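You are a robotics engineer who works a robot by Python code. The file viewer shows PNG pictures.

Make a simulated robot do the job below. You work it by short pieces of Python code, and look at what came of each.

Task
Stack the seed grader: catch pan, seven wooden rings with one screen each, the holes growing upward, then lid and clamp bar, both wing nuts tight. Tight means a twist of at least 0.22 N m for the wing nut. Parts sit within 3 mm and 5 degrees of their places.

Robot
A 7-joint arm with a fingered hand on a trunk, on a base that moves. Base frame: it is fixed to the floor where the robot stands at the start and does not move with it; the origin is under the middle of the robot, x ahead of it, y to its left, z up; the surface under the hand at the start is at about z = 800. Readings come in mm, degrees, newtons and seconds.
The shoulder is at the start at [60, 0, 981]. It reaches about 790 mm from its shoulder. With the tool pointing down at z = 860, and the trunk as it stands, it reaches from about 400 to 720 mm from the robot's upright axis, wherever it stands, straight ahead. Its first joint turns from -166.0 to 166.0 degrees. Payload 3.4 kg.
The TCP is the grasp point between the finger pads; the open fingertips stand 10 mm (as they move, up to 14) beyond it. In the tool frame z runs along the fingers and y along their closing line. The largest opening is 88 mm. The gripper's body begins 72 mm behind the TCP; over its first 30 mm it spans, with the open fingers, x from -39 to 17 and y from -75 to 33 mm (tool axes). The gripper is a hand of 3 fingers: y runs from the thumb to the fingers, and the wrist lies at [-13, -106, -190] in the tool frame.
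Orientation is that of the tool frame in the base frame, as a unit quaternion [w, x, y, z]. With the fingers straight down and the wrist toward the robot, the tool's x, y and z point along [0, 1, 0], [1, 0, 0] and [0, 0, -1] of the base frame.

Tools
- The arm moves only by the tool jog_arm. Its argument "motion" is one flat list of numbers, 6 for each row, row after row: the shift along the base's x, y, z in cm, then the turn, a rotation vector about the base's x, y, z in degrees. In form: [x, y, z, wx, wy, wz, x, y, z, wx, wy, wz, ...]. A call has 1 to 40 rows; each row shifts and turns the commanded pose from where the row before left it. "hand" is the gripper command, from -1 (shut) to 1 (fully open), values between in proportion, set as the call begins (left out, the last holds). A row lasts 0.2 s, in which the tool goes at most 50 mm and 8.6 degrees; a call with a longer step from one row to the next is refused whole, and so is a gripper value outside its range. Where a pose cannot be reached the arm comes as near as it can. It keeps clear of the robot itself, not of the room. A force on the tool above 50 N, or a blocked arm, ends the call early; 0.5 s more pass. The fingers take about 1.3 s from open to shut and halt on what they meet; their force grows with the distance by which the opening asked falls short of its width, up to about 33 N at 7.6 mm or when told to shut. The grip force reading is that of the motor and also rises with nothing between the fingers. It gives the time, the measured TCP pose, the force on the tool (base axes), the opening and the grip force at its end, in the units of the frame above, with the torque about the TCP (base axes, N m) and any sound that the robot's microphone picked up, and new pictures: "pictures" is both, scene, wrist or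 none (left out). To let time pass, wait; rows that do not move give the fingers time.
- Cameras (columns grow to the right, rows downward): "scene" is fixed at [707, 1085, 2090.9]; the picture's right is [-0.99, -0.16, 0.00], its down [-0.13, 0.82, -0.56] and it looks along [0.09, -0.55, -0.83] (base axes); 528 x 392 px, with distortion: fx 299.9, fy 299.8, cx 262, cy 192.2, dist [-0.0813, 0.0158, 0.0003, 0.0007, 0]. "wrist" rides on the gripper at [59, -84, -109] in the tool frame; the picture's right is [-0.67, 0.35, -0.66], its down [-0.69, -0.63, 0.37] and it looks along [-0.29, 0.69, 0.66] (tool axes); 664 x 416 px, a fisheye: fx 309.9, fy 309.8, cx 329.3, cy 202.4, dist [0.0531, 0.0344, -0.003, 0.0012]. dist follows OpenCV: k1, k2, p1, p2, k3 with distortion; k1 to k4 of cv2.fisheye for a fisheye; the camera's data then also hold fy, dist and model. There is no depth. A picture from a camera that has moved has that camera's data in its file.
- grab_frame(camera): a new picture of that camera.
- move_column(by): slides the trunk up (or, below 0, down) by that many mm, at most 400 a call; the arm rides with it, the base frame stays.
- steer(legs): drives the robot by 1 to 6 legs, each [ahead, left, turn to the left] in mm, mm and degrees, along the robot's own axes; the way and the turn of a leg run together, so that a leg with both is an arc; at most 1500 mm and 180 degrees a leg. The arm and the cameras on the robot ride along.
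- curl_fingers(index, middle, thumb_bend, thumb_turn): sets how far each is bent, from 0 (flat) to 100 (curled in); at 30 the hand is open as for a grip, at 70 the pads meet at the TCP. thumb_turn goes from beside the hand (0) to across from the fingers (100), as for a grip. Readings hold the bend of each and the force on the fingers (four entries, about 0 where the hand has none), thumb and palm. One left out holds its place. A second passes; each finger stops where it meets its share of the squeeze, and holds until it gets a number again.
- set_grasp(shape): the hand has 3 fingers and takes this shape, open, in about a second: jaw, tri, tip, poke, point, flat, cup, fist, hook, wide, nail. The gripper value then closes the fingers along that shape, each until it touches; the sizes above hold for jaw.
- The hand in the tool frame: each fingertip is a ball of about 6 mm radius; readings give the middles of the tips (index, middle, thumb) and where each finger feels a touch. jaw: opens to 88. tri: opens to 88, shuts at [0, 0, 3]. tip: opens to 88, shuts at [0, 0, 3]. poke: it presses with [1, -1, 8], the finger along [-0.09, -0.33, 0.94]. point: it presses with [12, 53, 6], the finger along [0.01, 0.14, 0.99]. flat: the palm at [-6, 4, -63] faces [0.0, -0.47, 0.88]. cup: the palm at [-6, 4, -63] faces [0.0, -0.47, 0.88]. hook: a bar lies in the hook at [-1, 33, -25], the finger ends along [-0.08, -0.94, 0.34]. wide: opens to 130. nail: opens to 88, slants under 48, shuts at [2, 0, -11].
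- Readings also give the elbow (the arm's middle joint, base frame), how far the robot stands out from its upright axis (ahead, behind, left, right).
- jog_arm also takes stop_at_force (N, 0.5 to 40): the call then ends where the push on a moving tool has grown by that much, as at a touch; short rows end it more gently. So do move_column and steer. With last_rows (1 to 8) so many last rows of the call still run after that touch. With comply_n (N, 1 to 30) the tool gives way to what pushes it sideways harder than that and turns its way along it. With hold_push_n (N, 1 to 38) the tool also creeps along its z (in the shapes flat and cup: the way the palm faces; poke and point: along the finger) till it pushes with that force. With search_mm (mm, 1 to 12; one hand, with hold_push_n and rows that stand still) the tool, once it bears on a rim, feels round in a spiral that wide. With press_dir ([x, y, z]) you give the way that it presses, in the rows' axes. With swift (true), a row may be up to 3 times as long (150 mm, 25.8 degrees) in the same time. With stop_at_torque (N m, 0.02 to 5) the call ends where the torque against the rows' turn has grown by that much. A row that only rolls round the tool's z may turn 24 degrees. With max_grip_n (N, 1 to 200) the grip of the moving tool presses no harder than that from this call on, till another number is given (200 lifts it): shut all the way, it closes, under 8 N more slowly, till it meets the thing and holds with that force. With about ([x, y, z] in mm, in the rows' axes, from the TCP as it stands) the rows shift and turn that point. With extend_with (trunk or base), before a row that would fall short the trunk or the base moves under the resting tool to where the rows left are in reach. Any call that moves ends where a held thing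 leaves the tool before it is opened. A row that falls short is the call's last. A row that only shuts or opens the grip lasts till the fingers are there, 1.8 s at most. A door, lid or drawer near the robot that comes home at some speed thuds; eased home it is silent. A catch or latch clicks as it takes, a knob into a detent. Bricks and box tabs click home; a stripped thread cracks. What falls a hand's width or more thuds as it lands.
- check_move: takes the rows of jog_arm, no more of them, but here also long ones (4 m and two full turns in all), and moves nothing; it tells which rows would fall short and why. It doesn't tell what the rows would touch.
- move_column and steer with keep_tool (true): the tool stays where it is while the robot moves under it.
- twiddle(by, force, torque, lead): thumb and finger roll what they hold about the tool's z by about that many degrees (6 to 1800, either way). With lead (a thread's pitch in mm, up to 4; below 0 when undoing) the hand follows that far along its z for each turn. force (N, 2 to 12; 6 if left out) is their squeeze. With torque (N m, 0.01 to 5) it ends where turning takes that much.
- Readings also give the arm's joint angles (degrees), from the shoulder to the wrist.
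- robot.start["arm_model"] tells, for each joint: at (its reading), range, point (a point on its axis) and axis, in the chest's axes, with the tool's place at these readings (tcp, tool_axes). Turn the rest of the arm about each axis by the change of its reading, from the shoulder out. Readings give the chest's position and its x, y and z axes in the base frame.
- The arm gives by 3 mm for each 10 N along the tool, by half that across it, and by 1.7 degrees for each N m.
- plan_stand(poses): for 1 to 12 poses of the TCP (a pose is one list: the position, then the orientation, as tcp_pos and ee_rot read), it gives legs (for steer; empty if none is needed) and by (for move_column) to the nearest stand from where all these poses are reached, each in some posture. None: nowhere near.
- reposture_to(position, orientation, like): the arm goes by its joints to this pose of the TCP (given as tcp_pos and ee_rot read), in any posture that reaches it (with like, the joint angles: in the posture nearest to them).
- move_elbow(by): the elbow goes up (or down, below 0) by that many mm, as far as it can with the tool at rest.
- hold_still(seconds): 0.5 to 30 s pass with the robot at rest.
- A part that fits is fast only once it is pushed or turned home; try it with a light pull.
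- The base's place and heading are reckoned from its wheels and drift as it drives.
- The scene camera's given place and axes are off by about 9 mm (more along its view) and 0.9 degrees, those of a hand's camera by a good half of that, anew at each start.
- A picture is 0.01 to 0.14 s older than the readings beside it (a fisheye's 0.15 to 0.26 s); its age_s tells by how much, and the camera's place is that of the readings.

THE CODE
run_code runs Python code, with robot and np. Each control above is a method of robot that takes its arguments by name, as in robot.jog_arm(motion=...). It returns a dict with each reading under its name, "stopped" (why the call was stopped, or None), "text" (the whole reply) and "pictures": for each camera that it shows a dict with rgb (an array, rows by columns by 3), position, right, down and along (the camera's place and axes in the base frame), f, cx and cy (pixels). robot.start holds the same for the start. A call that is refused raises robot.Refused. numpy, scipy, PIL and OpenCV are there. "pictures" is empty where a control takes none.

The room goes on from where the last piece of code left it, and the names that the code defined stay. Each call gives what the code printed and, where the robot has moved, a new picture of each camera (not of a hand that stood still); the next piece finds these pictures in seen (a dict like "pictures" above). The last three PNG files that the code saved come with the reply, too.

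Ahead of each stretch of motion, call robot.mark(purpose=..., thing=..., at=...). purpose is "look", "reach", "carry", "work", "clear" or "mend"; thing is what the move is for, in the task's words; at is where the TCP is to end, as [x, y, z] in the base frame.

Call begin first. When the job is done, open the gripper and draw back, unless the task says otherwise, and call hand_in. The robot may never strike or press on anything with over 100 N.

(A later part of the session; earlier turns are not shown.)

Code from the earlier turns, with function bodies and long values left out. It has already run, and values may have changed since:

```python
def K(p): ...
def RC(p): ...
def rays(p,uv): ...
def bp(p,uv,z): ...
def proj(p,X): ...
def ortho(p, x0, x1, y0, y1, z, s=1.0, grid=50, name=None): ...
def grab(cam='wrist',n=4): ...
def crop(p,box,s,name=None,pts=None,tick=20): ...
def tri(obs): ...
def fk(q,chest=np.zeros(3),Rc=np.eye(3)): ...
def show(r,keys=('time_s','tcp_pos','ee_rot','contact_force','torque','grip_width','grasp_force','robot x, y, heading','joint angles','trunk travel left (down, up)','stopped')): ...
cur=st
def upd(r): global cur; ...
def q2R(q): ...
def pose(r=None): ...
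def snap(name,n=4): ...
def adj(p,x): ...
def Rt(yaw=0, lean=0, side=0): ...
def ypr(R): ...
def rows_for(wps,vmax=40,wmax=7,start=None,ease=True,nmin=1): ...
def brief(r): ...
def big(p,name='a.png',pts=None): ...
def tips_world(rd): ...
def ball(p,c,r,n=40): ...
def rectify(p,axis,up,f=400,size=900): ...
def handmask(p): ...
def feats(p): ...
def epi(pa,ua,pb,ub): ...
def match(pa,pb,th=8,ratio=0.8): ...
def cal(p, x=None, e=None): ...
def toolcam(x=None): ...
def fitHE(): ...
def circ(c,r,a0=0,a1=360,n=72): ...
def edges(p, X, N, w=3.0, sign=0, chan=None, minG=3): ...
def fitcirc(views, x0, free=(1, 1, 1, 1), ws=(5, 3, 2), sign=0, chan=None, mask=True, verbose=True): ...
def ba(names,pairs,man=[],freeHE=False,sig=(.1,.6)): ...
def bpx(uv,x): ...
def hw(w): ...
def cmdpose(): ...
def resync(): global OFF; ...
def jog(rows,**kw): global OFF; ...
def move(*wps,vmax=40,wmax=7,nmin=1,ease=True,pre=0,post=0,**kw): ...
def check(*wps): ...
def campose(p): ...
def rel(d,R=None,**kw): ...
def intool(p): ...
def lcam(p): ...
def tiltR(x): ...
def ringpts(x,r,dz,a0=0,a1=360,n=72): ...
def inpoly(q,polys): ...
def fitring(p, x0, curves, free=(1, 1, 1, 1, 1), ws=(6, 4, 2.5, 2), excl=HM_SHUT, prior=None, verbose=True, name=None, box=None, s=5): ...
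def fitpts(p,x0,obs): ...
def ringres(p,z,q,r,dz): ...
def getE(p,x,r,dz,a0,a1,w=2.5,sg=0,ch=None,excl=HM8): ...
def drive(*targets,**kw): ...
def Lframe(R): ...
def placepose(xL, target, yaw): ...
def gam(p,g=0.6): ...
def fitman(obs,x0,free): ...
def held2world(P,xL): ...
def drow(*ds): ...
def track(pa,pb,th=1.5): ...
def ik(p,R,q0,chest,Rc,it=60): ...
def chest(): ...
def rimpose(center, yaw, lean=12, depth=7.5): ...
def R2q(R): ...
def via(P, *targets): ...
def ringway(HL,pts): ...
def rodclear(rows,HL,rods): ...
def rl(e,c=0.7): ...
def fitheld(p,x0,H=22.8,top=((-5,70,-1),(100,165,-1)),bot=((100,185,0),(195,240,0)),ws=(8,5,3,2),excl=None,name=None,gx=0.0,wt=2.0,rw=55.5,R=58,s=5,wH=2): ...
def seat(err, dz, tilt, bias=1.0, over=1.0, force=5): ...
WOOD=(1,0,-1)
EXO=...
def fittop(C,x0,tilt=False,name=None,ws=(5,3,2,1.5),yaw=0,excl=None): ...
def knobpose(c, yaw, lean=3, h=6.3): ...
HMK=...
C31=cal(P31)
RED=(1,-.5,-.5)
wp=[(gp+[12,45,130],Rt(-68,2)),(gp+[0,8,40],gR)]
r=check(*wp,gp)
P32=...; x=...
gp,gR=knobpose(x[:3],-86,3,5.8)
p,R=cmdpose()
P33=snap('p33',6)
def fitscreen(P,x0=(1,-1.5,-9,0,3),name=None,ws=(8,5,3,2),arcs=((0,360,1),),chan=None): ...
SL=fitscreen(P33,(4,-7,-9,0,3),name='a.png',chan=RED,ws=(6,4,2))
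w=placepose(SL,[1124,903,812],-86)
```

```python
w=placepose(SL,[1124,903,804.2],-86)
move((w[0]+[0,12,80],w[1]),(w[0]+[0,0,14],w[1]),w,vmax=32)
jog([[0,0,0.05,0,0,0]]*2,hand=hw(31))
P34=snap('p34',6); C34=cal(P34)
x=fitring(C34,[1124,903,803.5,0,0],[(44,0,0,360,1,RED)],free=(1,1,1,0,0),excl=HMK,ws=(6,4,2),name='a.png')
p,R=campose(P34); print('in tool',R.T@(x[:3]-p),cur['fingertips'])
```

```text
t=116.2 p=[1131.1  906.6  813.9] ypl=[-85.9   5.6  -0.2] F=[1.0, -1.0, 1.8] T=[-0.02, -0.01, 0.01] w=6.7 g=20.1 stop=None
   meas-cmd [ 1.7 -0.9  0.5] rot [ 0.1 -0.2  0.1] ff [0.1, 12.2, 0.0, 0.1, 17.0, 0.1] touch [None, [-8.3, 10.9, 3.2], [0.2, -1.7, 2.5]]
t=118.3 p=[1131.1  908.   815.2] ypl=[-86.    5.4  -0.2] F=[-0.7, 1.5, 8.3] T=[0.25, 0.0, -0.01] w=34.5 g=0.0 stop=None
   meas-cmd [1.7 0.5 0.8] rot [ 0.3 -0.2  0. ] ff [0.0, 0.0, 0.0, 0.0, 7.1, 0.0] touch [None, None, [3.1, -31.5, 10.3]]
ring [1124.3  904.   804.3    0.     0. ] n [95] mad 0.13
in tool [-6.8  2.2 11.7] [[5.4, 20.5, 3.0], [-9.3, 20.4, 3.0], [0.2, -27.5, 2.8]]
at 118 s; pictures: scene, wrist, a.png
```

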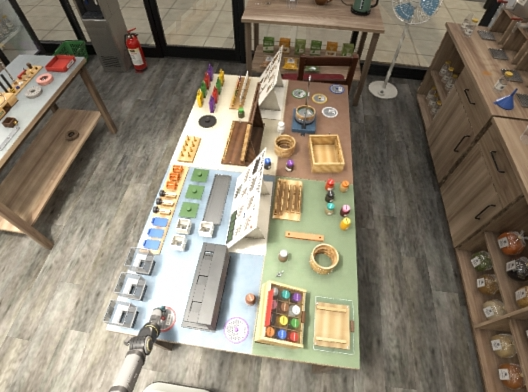

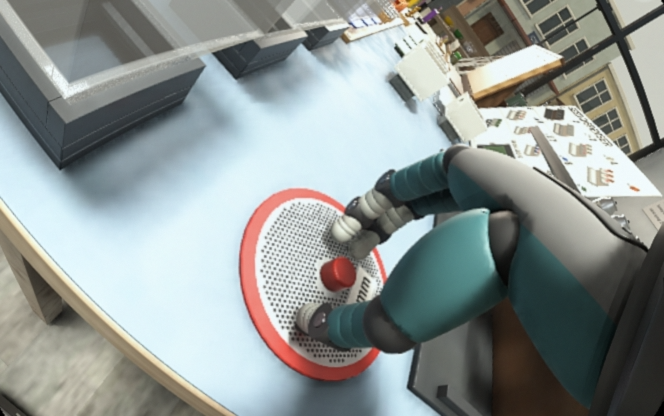

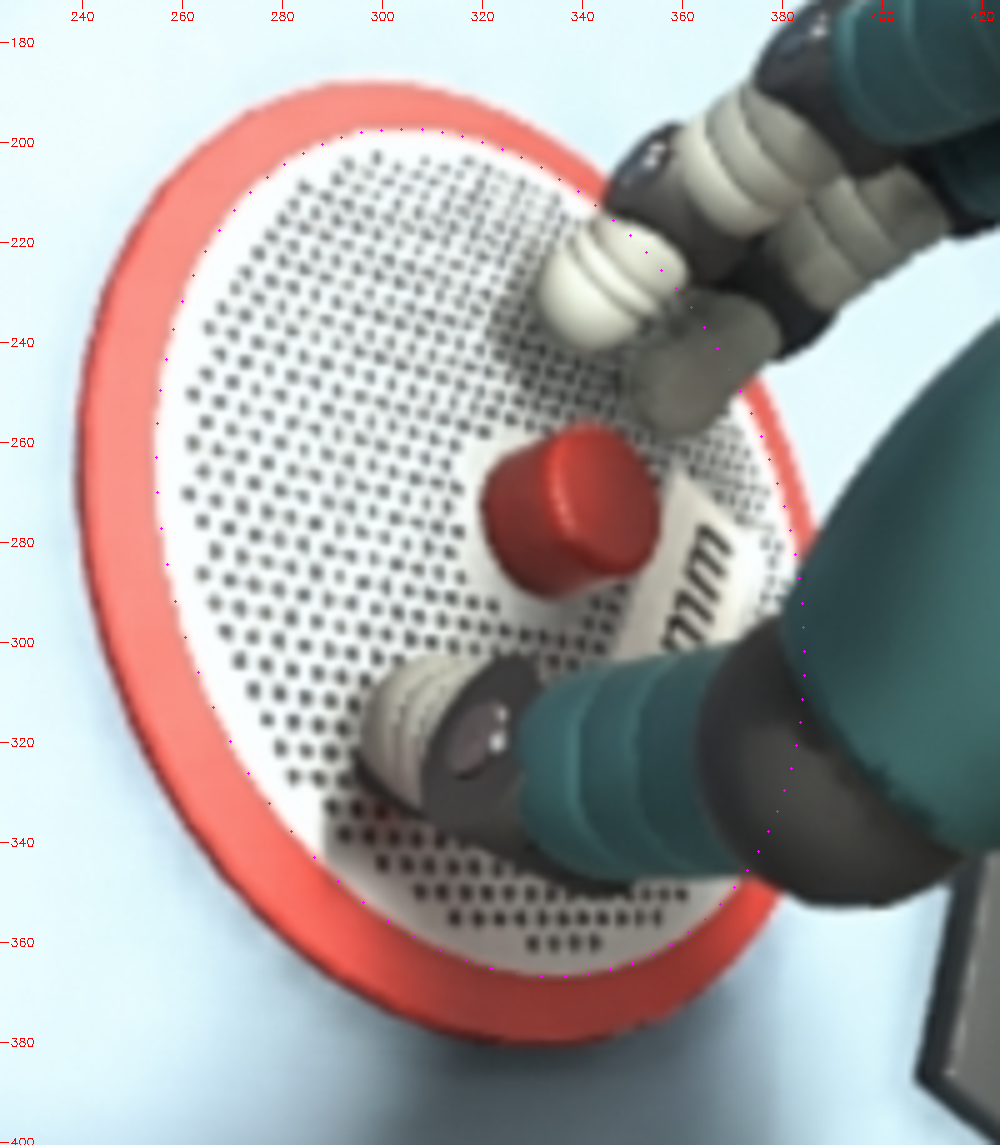

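```python
def knobpose(c,yaw,lean=0.3,h=10.0):
    R=Rt(yaw,lean); return np.array(c[:3],float)-R@[-1.3,0.5,h],R
gp,gR=knobpose(x[:3],-86)
d=gp-p-[0,0,-2.4]; print(d)
pc,Rc=cmdpose()
move((pc+[0,0,3.5],Rt(-86,2.5)),(pc+[d[0],d[1],3.5],gR),pc+d,vmax=4,wmax=2.5,ease=False,hand=hw(24))
P35=snap('p35',6); C35=cal(P35)
def knobcheck(P,chan,x0):
    C=cal(P); x=fitring(C,x0,[(44,0,0,360,1,chan)],free=(1,1,1,0,0),excl=HMK+EXO,ws=(7,4,2),verbose=False)
    p,R=campose(P); k=R.T@(x[:3]-p); print('screen',x[:3],'in tool',k,cur['fingertips']); return x,k
x,k=knobcheck(P35,RED,x)
```

```text
[-5.3 -3.2  1. ]
t=119.7 p=[1125.5  904.5  815.5] ypl=[-85.9   0.3  -0. ] F=[-0.1, 0.0, -0.7] T=[0.0, 0.02, -0.01] w=24.2 g=0.0 stop=None
   meas-cmd [1.4 0.1 0.1] rot [-0.   0.   0.1] ff [0.1, 0.0, 0.0, 0.0, 0.0, 0.0] touch None
screen [1123.8  901.7  804. ] in tool [-1.9  1.8 11.6] [[5.2, 18.1, 3.0], [-8.6, 18.5, 3.7], [-0.2, -19.5, 2.2]]
at 120 s; pictures: scene, wrist
```

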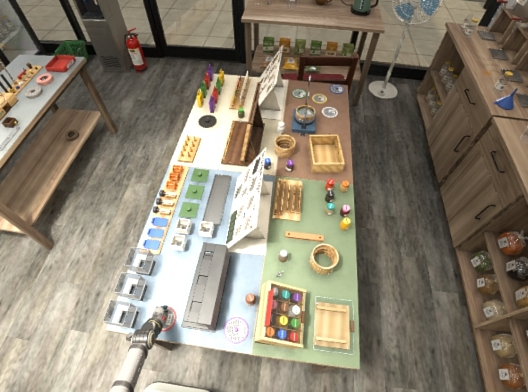

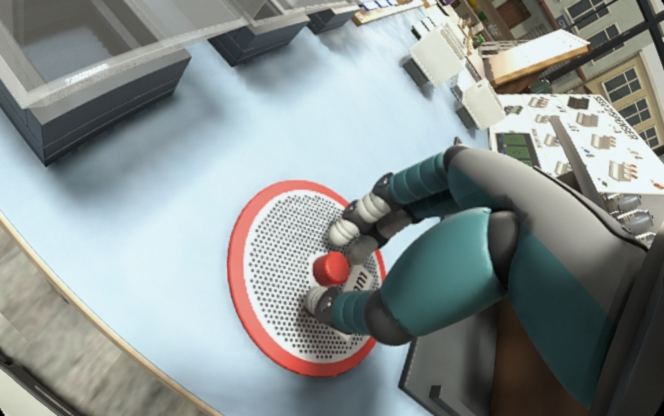

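```python
def nudge(dt):
    p,R=cmdpose(); d=R@np.array(dt,float); return jog([[*(d/10),0,0,0]])
nudge([-0.6,1.2,1.1])
jog([[0]*6],hand=-1,max_grip_n=20); print(cur['fingertips'])
ff=cur['finger forces']
if min(ff[0],ff[1])>2:
    robot.mark(purpose='carry',thing='1.5 mm screen',at=[515,560,868])
    p,R=cmdpose(); move(p+[0,0,15],p+[0,15,90],([1122,950,1025],Rt(-88,1)),vmax=35)
    P36=snap('p36',6)
    SL=fitscreen(P36,(1,-1.5,-9.5,0,1),name='a.png',chan=RED); print(cur['fingertips'])
```

```text
t=120.4 p=[1124.7  902.9  814. ] ypl=[-85.9   0.3  -0. ] F=[0.2, -0.1, 1.2] T=[-0.03, 0.02, 0.0] w=24.5 g=0.0 stop=None
   meas-cmd [ 1.1 -0.2 -0.3] rot [-0.   0.   0.1] ff [0.1, 0.1, 0.0, 0.0, 0.0, 0.0] touch None
t=121.7 p=[1124.7  902.9  813.8] ypl=[-85.9   0.3  -0. ] F=[-0.8, 0.6, -0.5] T=[0.01, 0.0, -0.03] w=8.4 g=15.7 stop=None
   meas-cmd [ 1.1 -0.2 -0.5] rot [-0.   0.   0.1] ff [9.4, 5.6, 0.1, 0.0, 13.0, 0.0] touch [[3.5, 6.9, 3.2], [-7.2, 5.7, 3.1], [-1.3, -7.5, 2.2]]
[[4.8, 8.9, 3.3], [-9.2, 9.1, 3.9], [0.3, -10.9, 2.1]]
t=123.9 p=[1120.1  947.9 1025. ] ypl=[-87.6   0.9  -0.1] F=[1.0, 0.7, -0.7] T=[-0.02, -0.01, -0.01] w=5.5 g=20.2 stop=None
   meas-cmd [-0.7 -2.3 -0.2] rot [0.1 0.1 0.4] ff [11.7, 6.4, 0.1, 0.0, 17.3, 0.1] touch [[5.0, 7.7, 3.1], [-8.3, 6.1, 3.2], [-1.5, -6.4, 1.9]]
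ring [ 0.7 -1.6 -9.4 -1.2  3.3] n [100] mad 0.1
[[6.5, 8.6, 4.1], [-9.9, 9.0, 2.5], [-0.9, -10.5, 2.1]]
at 124 s; pictures: scene, wrist, a.png
```

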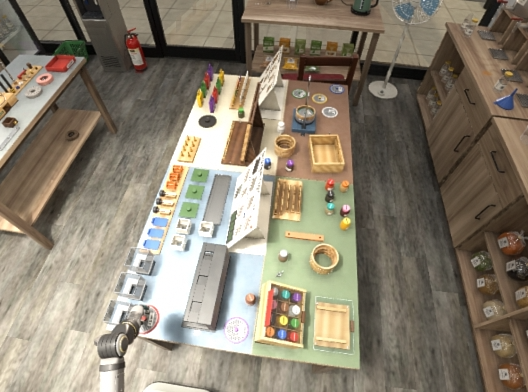

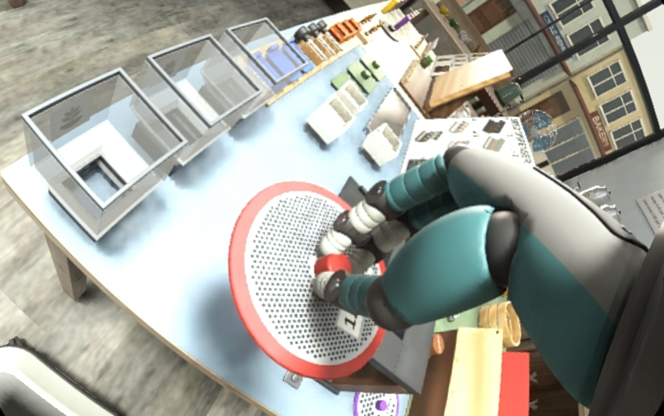

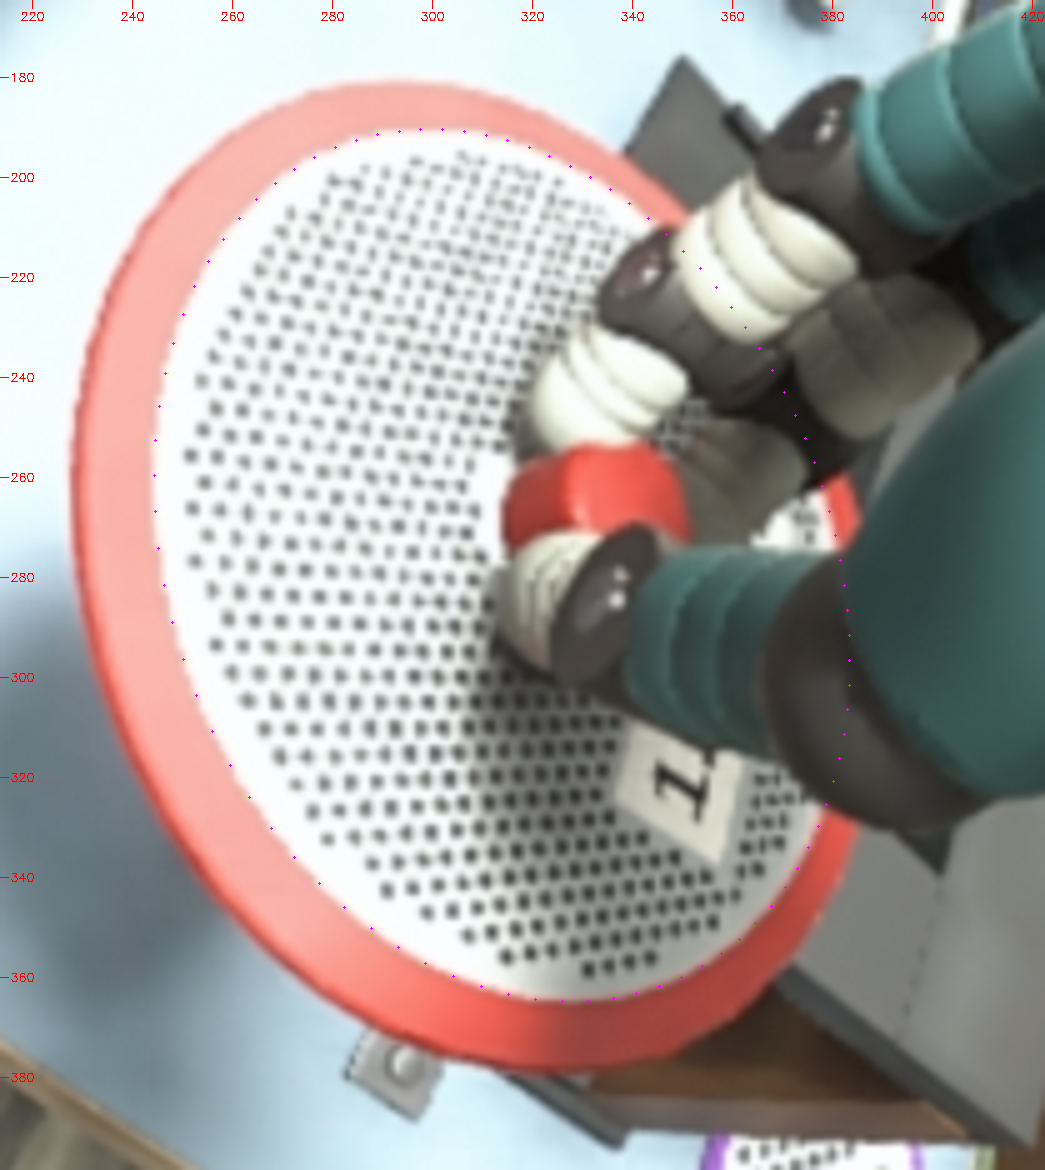

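```python
drive((335,1380,-89.5),(15,1000,0.3),(5,560,0.3))
P37=snap('p37',6); C37=cal(P37); big(C37)
print(cur['finger forces'],cur['fingertips'])
ortho(C37,250,950,250,950,800,1.6,50,'b.png');
```

```text
[[-15.6, -782.2, -0.7], [43.3, -549.8, 89.8], [-12.3, -439.9, 0.0]]
t=134.5 p=[ 439.7  572.3 1024.3] ypl=[4.8 0.9 0. ] F=[-0.3, -0.3, -0.2] T=[-0.01, 0.0, 0.0] w=6.9 g=13.9 stop=None
   base [14.0, 549.2, 3.8] [473.0, 270.0, 280.0, 267.0] [-57.5, -26.4, -42.2, 99.6, -27.2, 63.4, 15.4]
[9.3, 13.5, 0.1, 0.1, 11.6, 0.0] [[6.1, 5.7, 3.0], [-8.0, 10.1, 3.3], [1.0, -9.9, 2.4]]
at 134 s; pictures: scene, wrist, a.png, b.png
```

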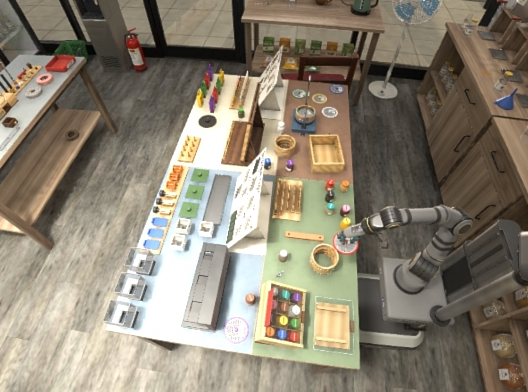

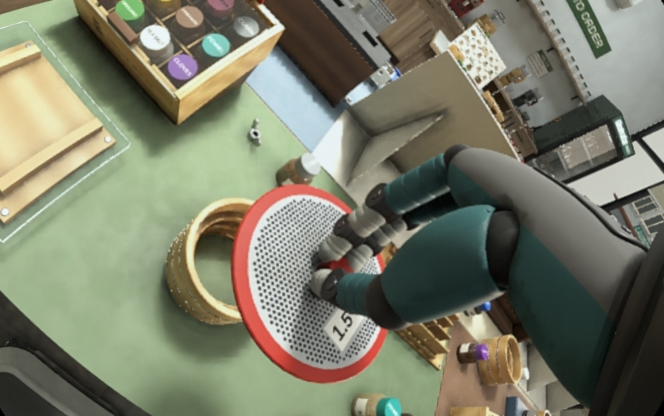

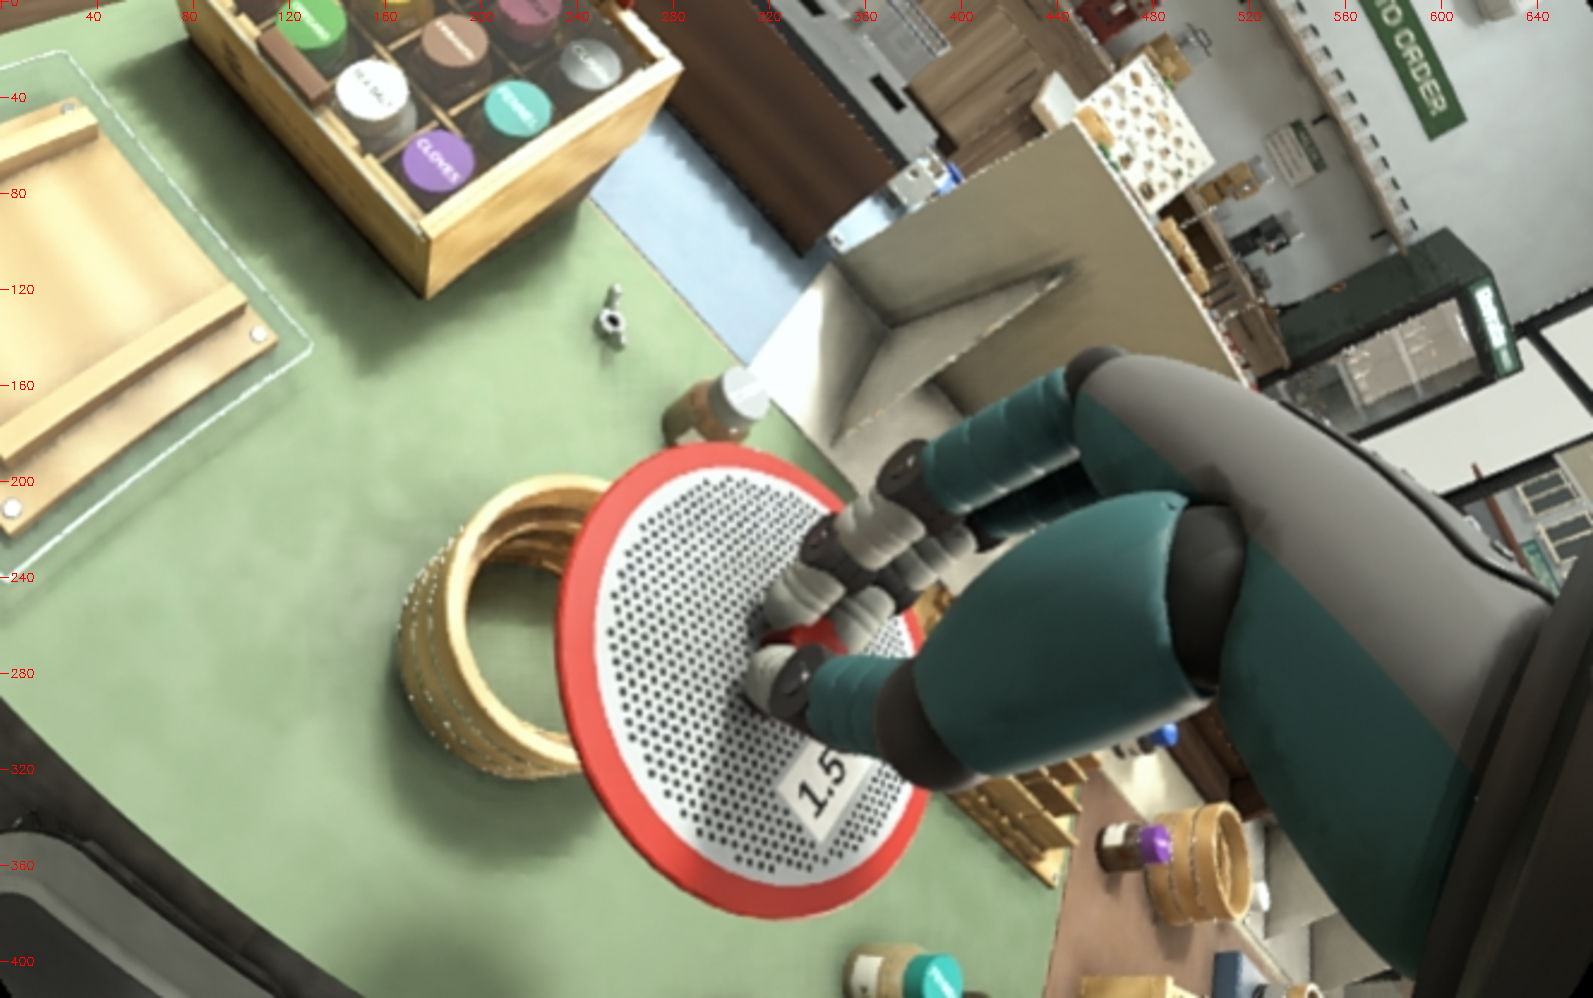

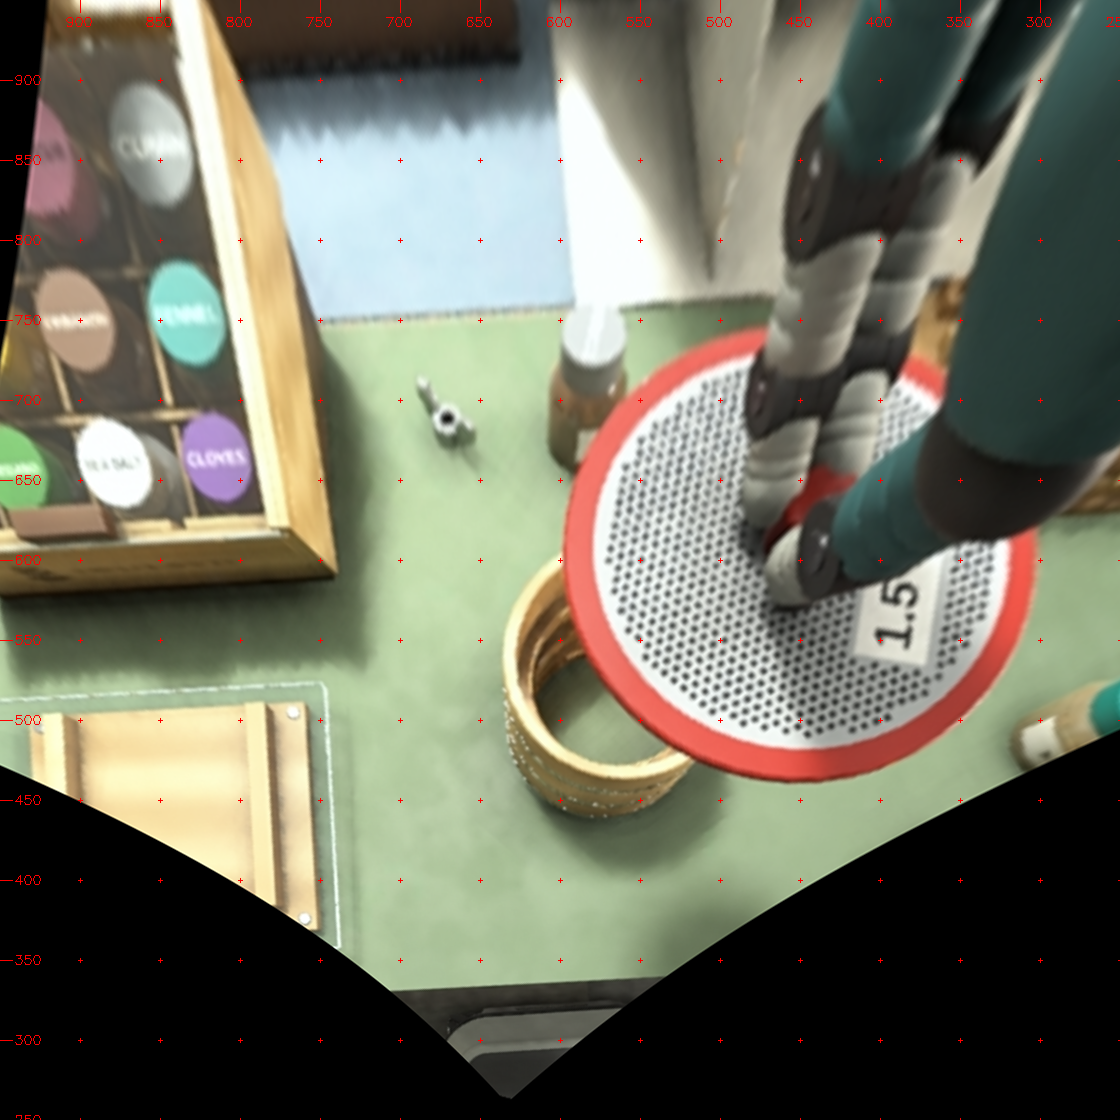

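```python
SL=fitscreen(P37,SL,chan=RED,ws=(6,4,2))
def scrmask(P,SL,r=52):
    return [proj(lcam(P),ringpts(SL,r,-1.5,0,360,40)).tolist()]
x=fitring(C37,[502,575,877,0,0],[(58,0,10,75,0),(58,0,100,220,-1)],free=(1,1,0,0,0),excl=scrmask(P37,SL),ws=(8,5,3))
x=fitring(C37,x,[(58,0,10,75,0),(58,0,100,220,-1)],free=(1,1,1,0,0),excl=scrmask(P37,SL),ws=(3,2),name='a.png')
RB=x[:3].copy()
```

```text
ring [-0.2 -3.8 -9.7 -0.5  3.4] n [100] mad 0.06
ring [495.5 575.3 877.    0.    0. ] n [16, 44] mad 0.11
ring [495.7 575.3 876.4   0.    0. ] n [16, 44] mad 0.1
at 134 s; pictures: a.png
```

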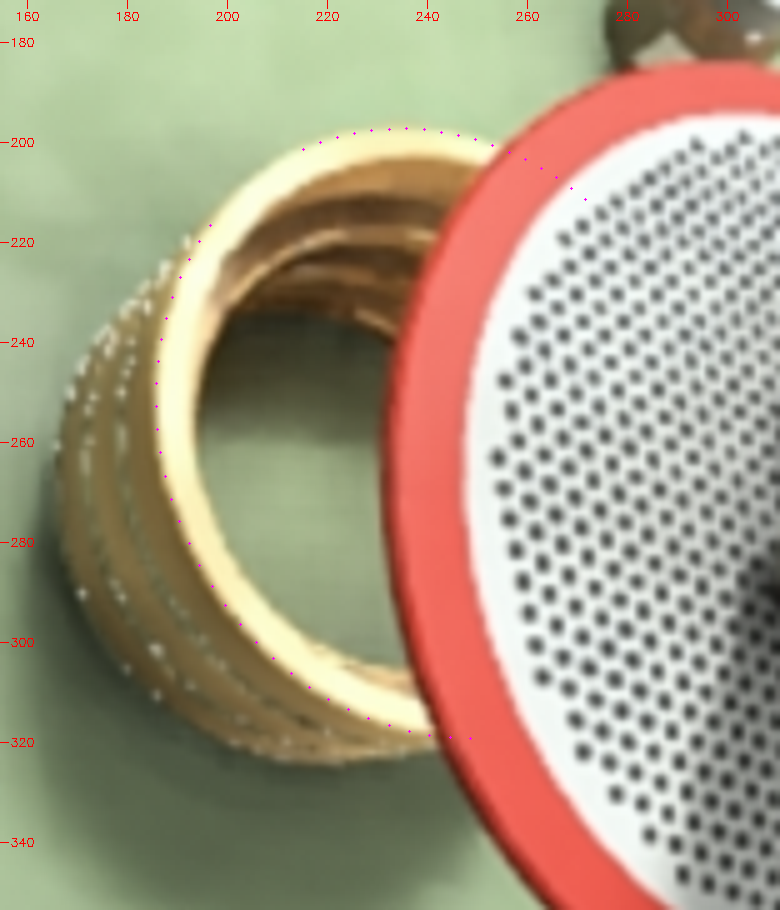

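```python
robot.mark(purpose='carry',thing='1.5 mm screen',at=[496,579,869])
wp=[placepose(SL,RB+[-6,0,45],4),placepose(SL,RB+[0,0,10],4)]
r=check(*wp)
move(*wp,vmax=38); print(cur['joint angles'])
def screen_over_ring(name,SL,chan,top):
    P=snap(name,6); C=cal(P)
    SL=fitscreen(P,SL,chan=chan,ws=(5,3,2)); h,t=held2world(P,SL)
    cv=[(58,0,55,80,0),(58,0,100,250,-1)]
    x=fitring(C,[*top,0,0],cv,free=(1,1,0,0,0),excl=scrmask(P,SL)+HMK,ws=(6,4,2),verbose=False)
    x=fitring(C,x,cv,free=(1,1,1,0,0),excl=scrmask(P,SL)+HMK,ws=(3,2),name='a.png',box=(170,130,420,410),prior=(x,np.array([5,5,.3,1,1])))
    print('held',h,t,'ring',x[:3],'err',x[:3]-h); return SL,x[:3]-h,t,x[:3]
SL,err,t,RB=screen_over_ring('p38',SL,RED,RB)
```

```text
every row is in reach
fingertips at the last pose, as now bent (base frame): [[501.0, 584.0, 894.0], [506.0, 571.0, 894.0], [486.0, 578.0, 894.0]]
t=136.2 p=[495.  577.6 898.2] ypl=[4.  3.3 0.3] F=[-0.2, -0.2, -0.5] T=[-0.01, -0.02, -0.02] w=7.4 g=13.7 stop=None
   meas-cmd [-0.1 -1.4  2.1] rot [-0.3  0.  -0. ] ff [2.4, 10.5, 0.0, 0.0, 11.5, 0.1] touch [[2.2, 3.4, 4.0], [-6.8, 7.5, 2.1], [0.4, -7.2, 1.3]]
[-63.3, -15.2, -59.2, 115.3, -23.7, 33.5, 15.3]
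ring [-0.9 -5.2 -9.6 -0.2  1.6] n [100] mad 0.06
ring [495.3 576.8 876.    0.    0. ] n [10, 44] mad 0.19
held [494.5 572.1 886. ] [ 0.1 -1.8] ring [495.3 576.8 876. ] err [  0.8   4.8 -10. ]
at 136 s; pictures: scene, wrist, a.png
```

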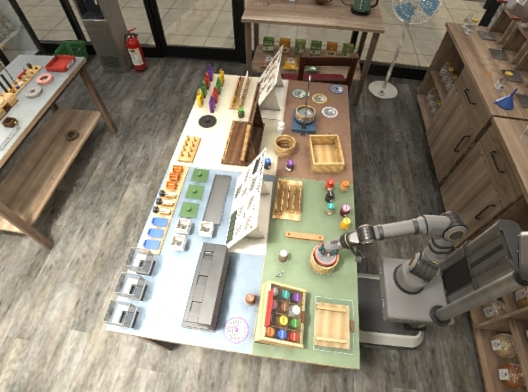

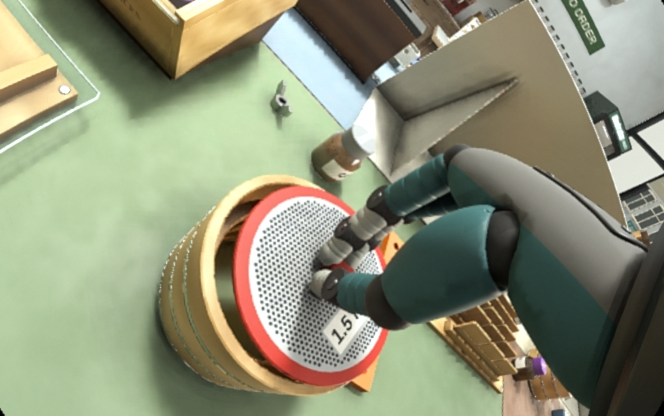

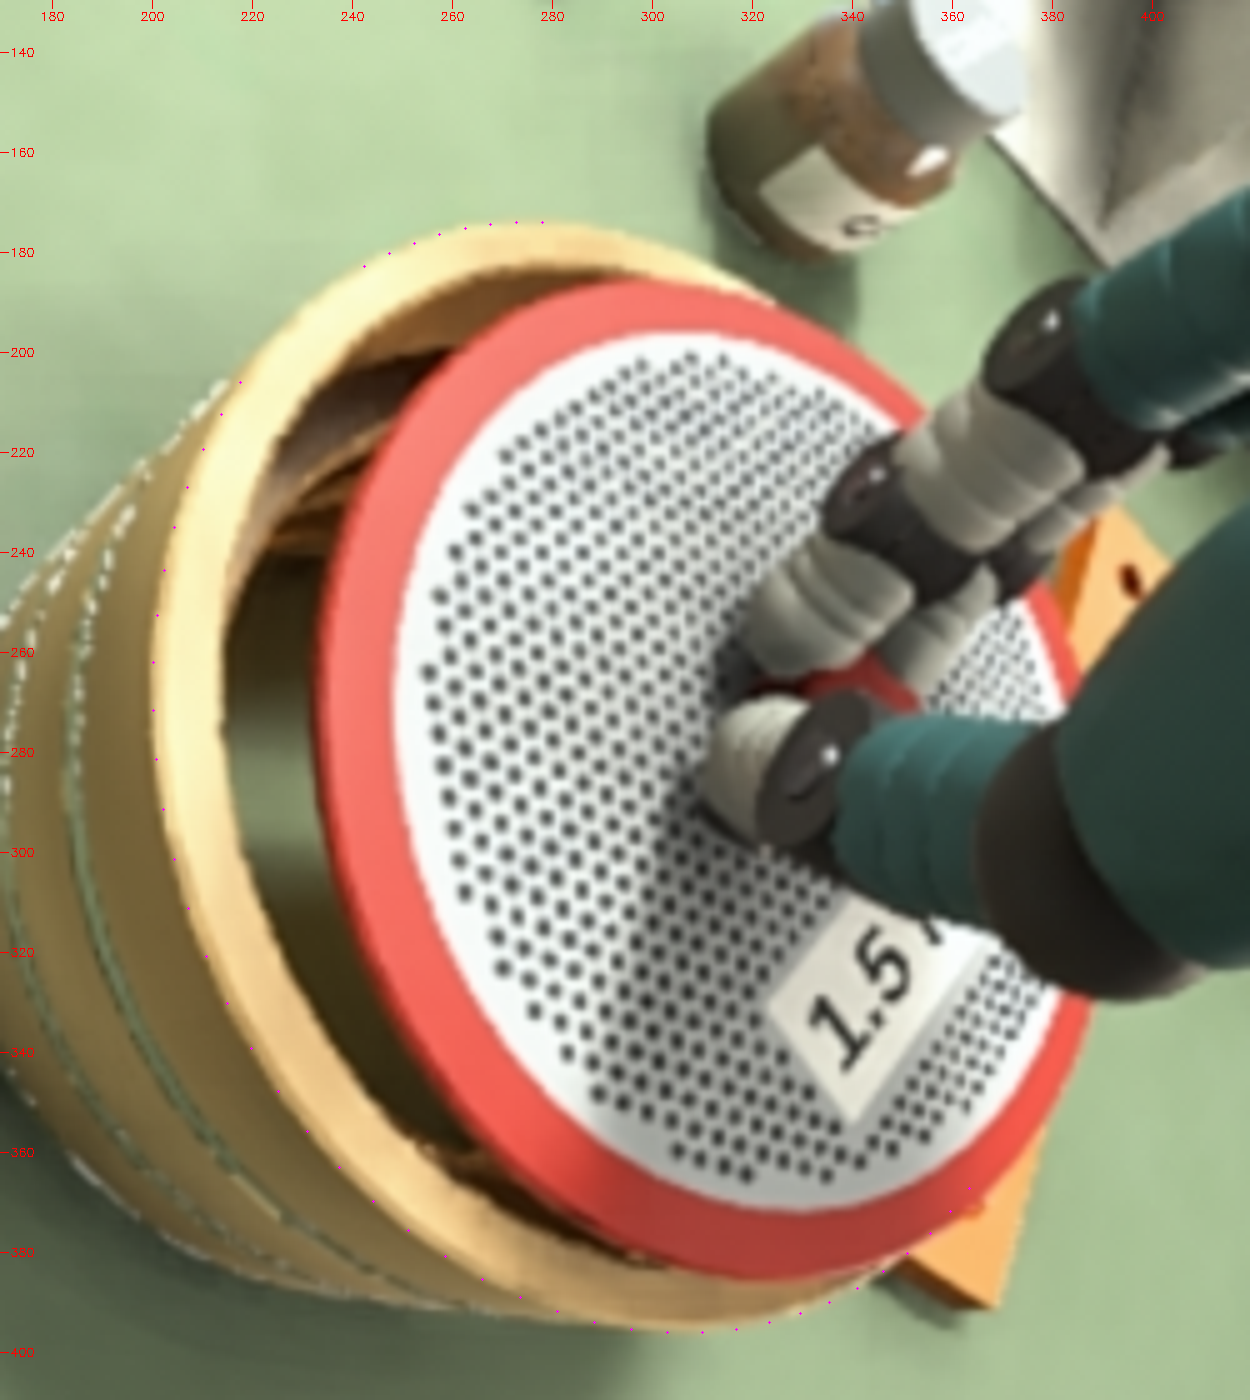

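```python
def lower_screen(err,t,depth=17.0):
    dz=-err[2]+depth+2.0
    rows=[[err[0]/10,err[1]/10,-.15,-t[0],-t[1],0],[0,0,-.25,0,0,0]]; rem=dz-4-4
    n=int(np.ceil(rem/5)); rows+=[[0,0,-rem/n/10,0,0,0]]*n+[[0,0,-.2,0,0,0]]*2
    return jog(rows,stop_at_force=2.5)
def screen_in_ring(name,SL,chan,top,yaw=0):
    P=snap(name,6); C=cal(P)
    SL=fitscreen(P,SL,chan=chan,ws=(4,3,2),arcs=((-60,95,1),(215,290,1))); h,t=held2world(P,SL)
    x=fitring(C,[*top,0,0],[(58,0,20,70,0),(58,0,100,200,-1),(58,0,210,265,0)],free=(1,1,1,0,0),excl=HMK,ws=(4,3,2),name='a.png',box=(190,130,440,410))
    print('held',h,t,'ring',x[:3],'err',x[:3]-h); return SL,x[:3]-h,t,x[:3]
lower_screen(err+[0,.3,0],t*0.8)
SL,err,t,RB=screen_in_ring('p39',SL,RED,RB)
```

```text
t=138.8 p=[496.  584.2 869.1] ypl=[4.  1.8 0.4] F=[-0.8, 0.6, 1.0] T=[-0.01, -0.03, 0.0] w=7.8 g=16.2 stop=stopped in row 9: the force on the tool changed by as much as was asked; the commanded pose now lies on the row's line, as far along as the tool got
   meas-cmd [0.1 0.1 2. ] rot [-0.1  0.1 -0. ] ff [1.4, 14.0, 0.0, 0.0, 14.9, 0.0] touch [[1.1, 3.6, 1.9], [-7.9, 7.3, 2.9], [-3.5, -6.4, 1.7]]
time_s: 138.8
tcp_pos: [496.0, 584.2, 869.1]
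ee_rot: [0.008, 0.682, 0.731, 0.014]
contact_force: [-0.8, 0.6, 1.0]
torque: [-0.01, -0.03, 0.0]
grip_width: 7.8
grasp_force: 16.2
shape: wide
bend: [71.0, 66.0, 66.0, 100.0]
finger forces: [1.4, 14.0, 0.0, 0.0, 14.9, 0.0]
fingertips: [[4.7, 4.4, 1.6], [-7.7, 10.8, 3.2], [-1.9, -8.7, 1.6]]
touch: [[1.1, 3.6, 1.9], [-7.9, 7.3, 2.9], [-3.5, -6.4, 1.7]]
joint angles: [-67.4, -10.7, -64.8, 116.8, -18.1, 29.7, 12.2]
elbow: [88.9, 511.2, 1143.5]
joints allow a turn about the tool's z of: [140.0, -140.0]
trunk travel left (down, up): [-355.0, 235.0]
robot x, y, heading: [14.0, 549.4, 3.8]
stands out: [530.0, 270.0, 280.0, 267.0]
chest position: [10.0, 550.8, 881.3]
chest axes: [[0.9979, 0.0651, 0.0006], [-0.0651, 0.9979, -0.0005], [-0.0006, 0.0004, 1.0]]
stopped in row 9: the force on the tool changed by as much as was asked; the commanded pose now lies on the row's line, as far along as the tool got
ring [-0.3 -6.6 -8.8 -0.7  2. ] n [33, 18] mad 0.07
ring [494.9 576.7 877.8   0.    0. ] n [20, 36, 21] mad 0.25
held [496.5 576.6 860.9] [-0.2  0.1] ring [494.9 576.7 877.8] err [-1.6  0.  16.9]
at 139 s; pictures: scene, wrist, a.png
```

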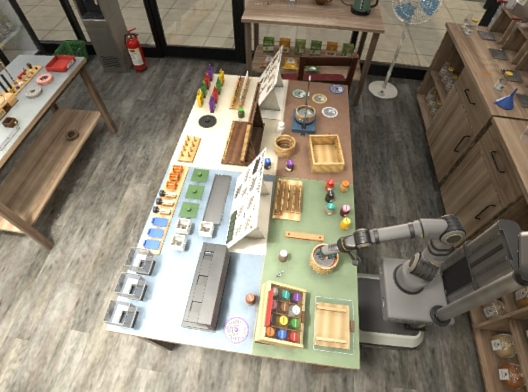

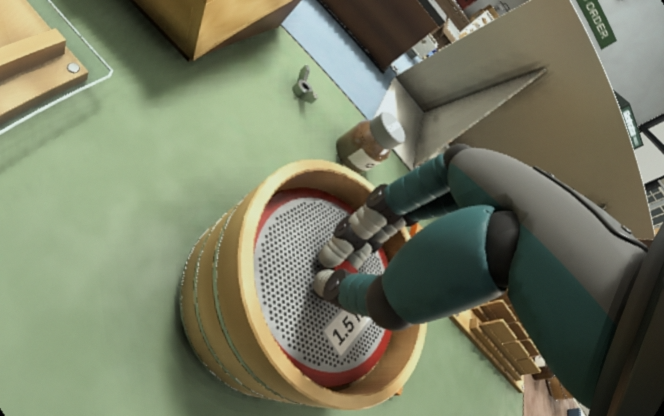

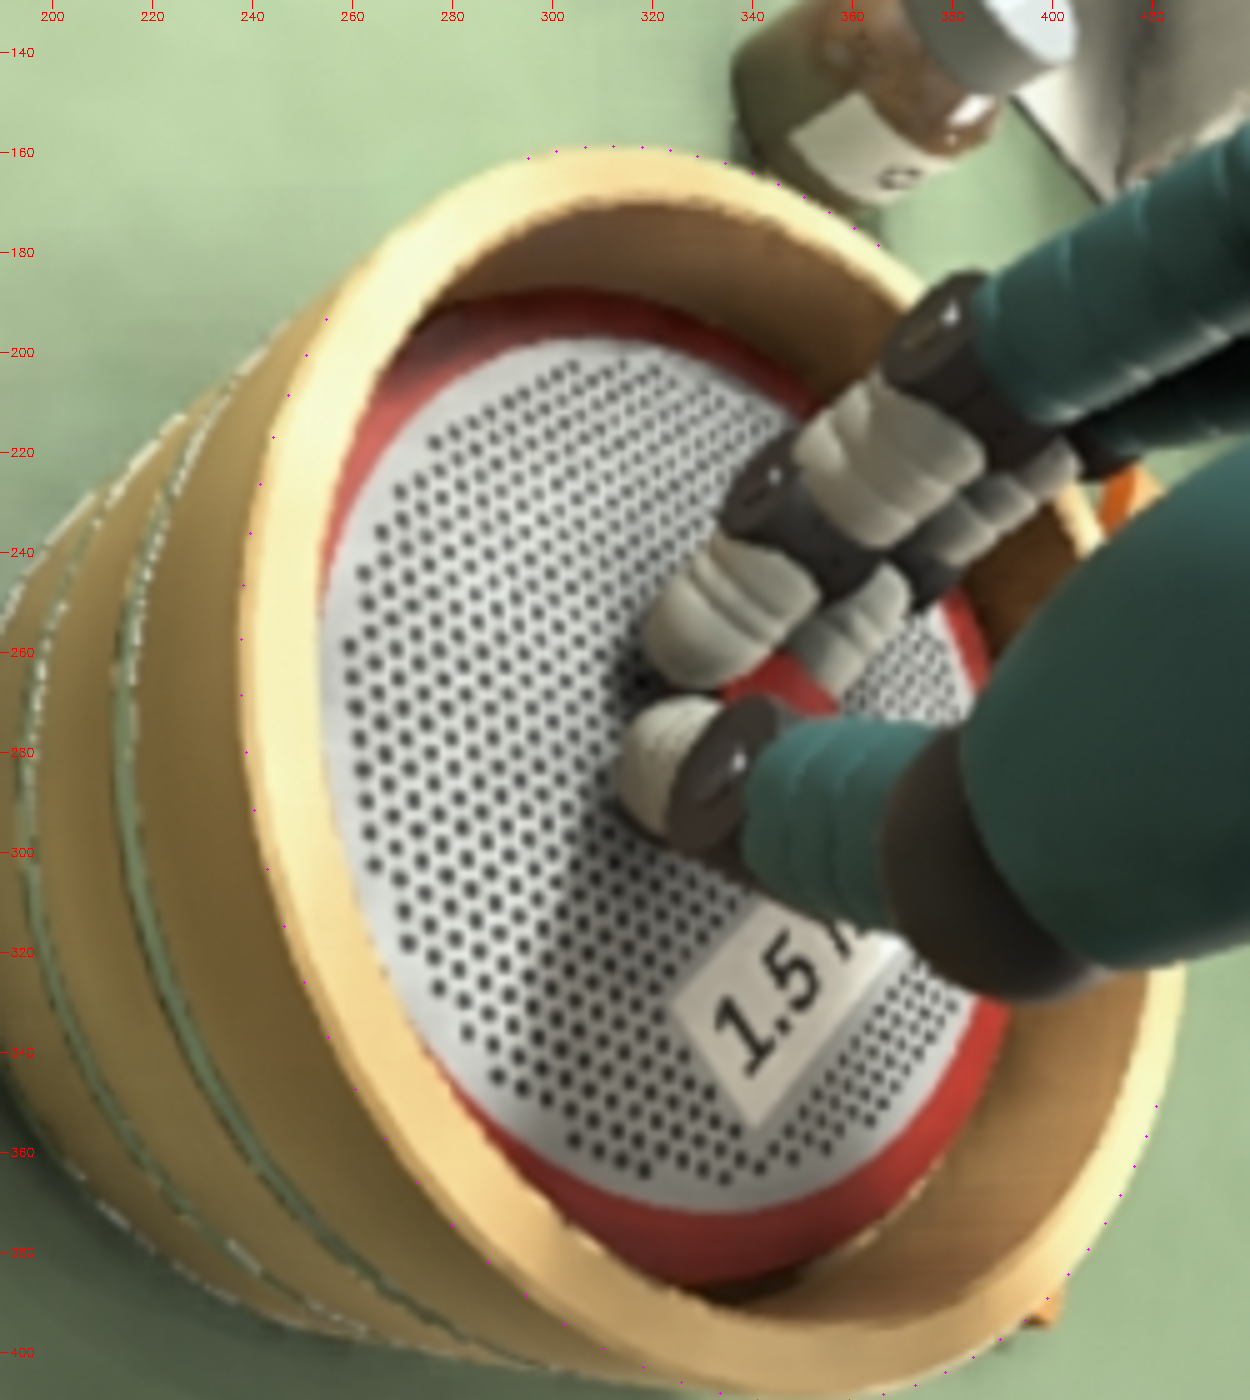

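```python
RB=np.array([495.3,576.5,876.7])
gp,gR=rimpose(RB,4,12,8.5)
robot.mark(purpose='reach',thing='wooden ring with the 1.5 mm screen',at=gp.tolist())
jog([[0,0,.05,0,0,0],[0,0,.1,0,0,0]],hand=hw(23))
p,R=cmdpose()
wp=[p+[-3,0,22],(gp+[12,0,32],Rt(4,9)),(gp+[0,0,24],gR)]
r=check(*wp,gp)
move(*wp,vmax=25); print(cur['joint angles'],cur['fingertips'])
def ringcheck(name,top,yaw,save='a.png',far=WOOD):
    P=snap(name,6); C=cal(P)
    cv=[(58,0,-10+yaw,78+yaw,-1,far) if far else (58,0,-10+yaw,78+yaw,0),(58,0,100+yaw,200+yaw,-1)]
    x=fitring(C,[*top,0,0],cv,free=(1,1,0,0,0),excl=EXO,ws=(6,4,2),verbose=False)
    x=fitring(C,x,cv,free=(1,1,1,0,0),excl=EXO,ws=(3,2),name=save,prior=(x,np.array([5,5,.5,1,1])))
    return P,x[:3]
P40,RB=ringcheck('p40',RB,4,far=None)
```

```text
t=140.8 p=[496.7 582.4 869.9] ypl=[4.  1.8 0.4] F=[0.5, 0.0, 1.1] T=[0.02, -0.03, 0.0] w=22.3 g=0.1 stop=None
   meas-cmd [ 0.7 -1.8 -0.7] rot [0. 0. 0.] ff [0.1, 0.0, 0.0, 0.0, 0.0, 0.0] touch None
every row is in reach
fingertips at the last pose, as now bent (base frame): [[457.0, 579.0, 873.0], [458.0, 565.0, 873.0], [423.0, 571.0, 865.0]]
t=143.1 p=[440.  572.9 896.2] ypl=[ 4.1 12.1  0.1] F=[-0.2, -0.4, -0.5] T=[0.01, -0.04, 0.01] w=22.1 g=0.0 stop=None
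   meas-cmd [ 0.9 -1.4  1. ] rot [ 0.1 -0.1  0.1] ff [0.2, 0.0, 0.0, 0.0, 0.0, 0.0] touch None
[-40.6, -31.5, -35.5, 134.0, -42.3, 27.3, 31.0] [[5.6, 17.4, 2.3], [-9.1, 17.0, 2.8], [0.0, -18.0, 2.6]]
ring [495.5 577.  877.9   0.    0. ] n [31, 32] mad 0.21
at 143 s; pictures: scene, wrist, a.png
```

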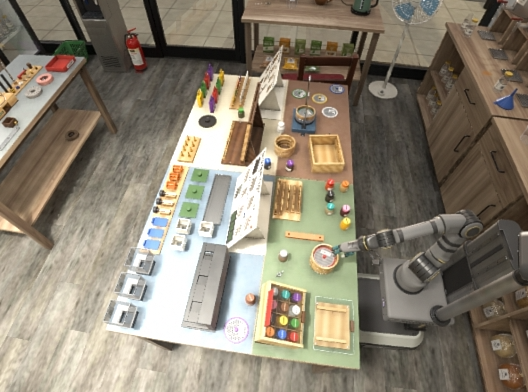

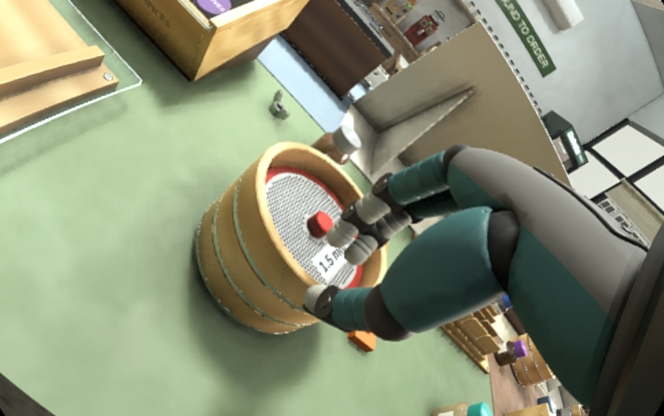

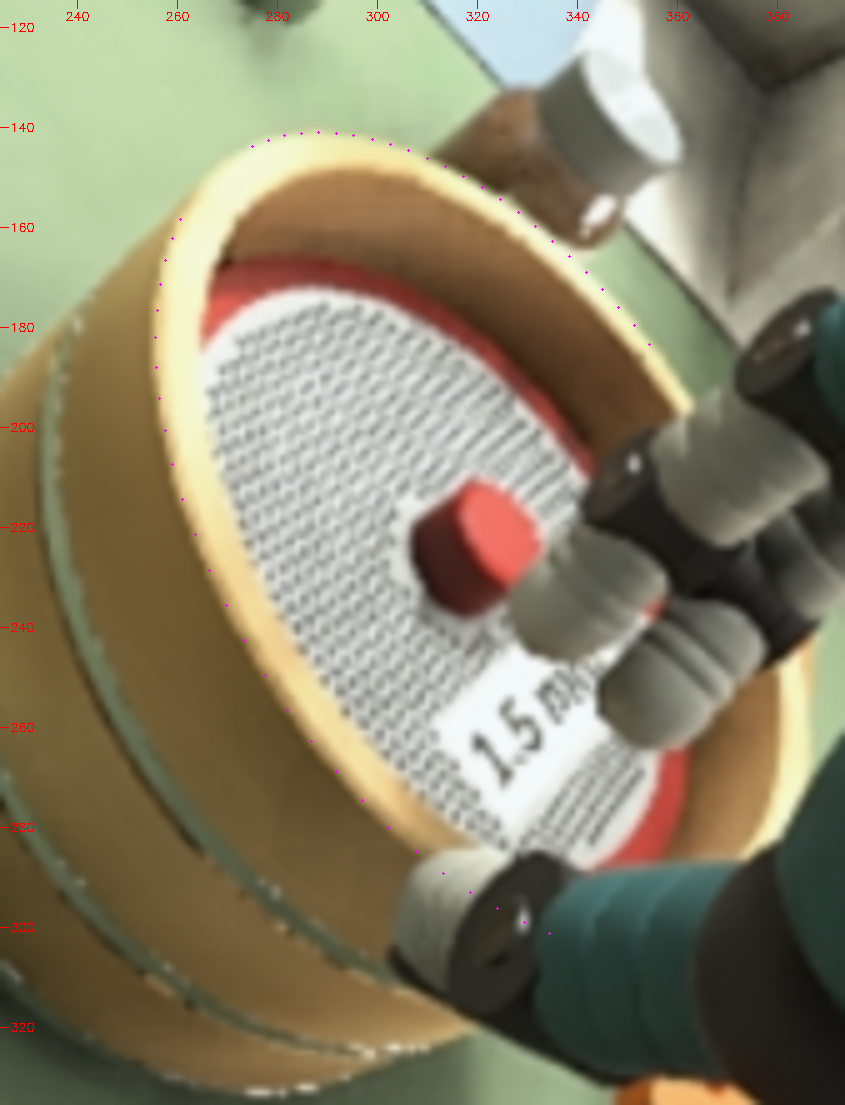

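```python
gp,gR=rimpose(RB,4,12,9)
move(*via(P40,(gp+[0,0,10],gR),gp),vmax=16)
jog([[0]*6],hand=-1,max_grip_n=200); print(cur['fingertips'])
ff=cur['finger forces']
if min(ff[0],ff[1])>2:
    robot.mark(purpose='carry',thing='wooden ring with the 1.5 mm screen',at=[622,-348,910])
    p,R=cmdpose(); move(p+[0,0,14],p+[-5,0,50],([418,575,1000],Rt(4,13)),vmax=28)
    P41=snap('p41',6)
    HL=fitheld(P41,[56,-1,-6,0,13],ws=(10,6,3,2),name='a.png',gx=.5); print(cur['joint angles'],cur['stands out'])
```

```text
t=144.2 p=[439.5 573.9 870.5] ypl=[ 4.2 11.9  0.1] F=[0.2, -0.7, 0.9] T=[0.01, -0.01, -0.01] w=22.1 g=0.0 stop=None
   meas-cmd [ 0.4 -1.5  1. ] rot [0.1 0.1 0.2] ff [0.1, 0.0, 0.0, 0.0, 0.0, 0.0] touch None
t=145.7 p=[439.6 574.9 869.9] ypl=[ 4.2 11.9  0.1] F=[0.0, 0.4, 0.2] T=[0.05, 0.04, 0.03] w=0.5 g=33.3 stop=None
   meas-cmd [ 0.5 -0.5  0.4] rot [0.1 0.1 0.2] ff [20.1, 11.7, 0.1, 0.0, 31.9, 0.0] touch [[4.7, 3.9, 2.9], [-12.5, 3.4, 2.5], [-1.9, -2.4, 2.1]]
[[5.3, 6.9, 3.3], [-11.4, 7.5, 3.5], [-1.7, -5.2, 2.0]]
t=147.7 p=[ 417.7  574.4 1001. ] ypl=[ 4.3 12.8  0.3] F=[-0.3, 0.4, -0.2] T=[0.01, 0.04, -0.05] w=0.0 g=32.5 stop=None
   meas-cmd [ 0.2 -1.5  1.5] rot [0.2 0.3 0.3] ff [20.7, 11.4, 0.1, 0.0, 32.1, 0.0] touch [[4.9, 4.2, 2.4], [-9.9, 3.6, 1.4], [0.3, -2.0, 2.1]]
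held [ 56.3  -4.8  -7.9  -1.1  17.  -22.8] grip [ 0.9 -4.8  0.7] 56 42 mad 0.17 rms 0.31
[-44.0, -39.1, -28.7, 120.2, -36.9, 48.5, 25.6] [443.0, 270.0, 280.0, 267.0]
at 148 s; pictures: scene, wrist, a.png
```

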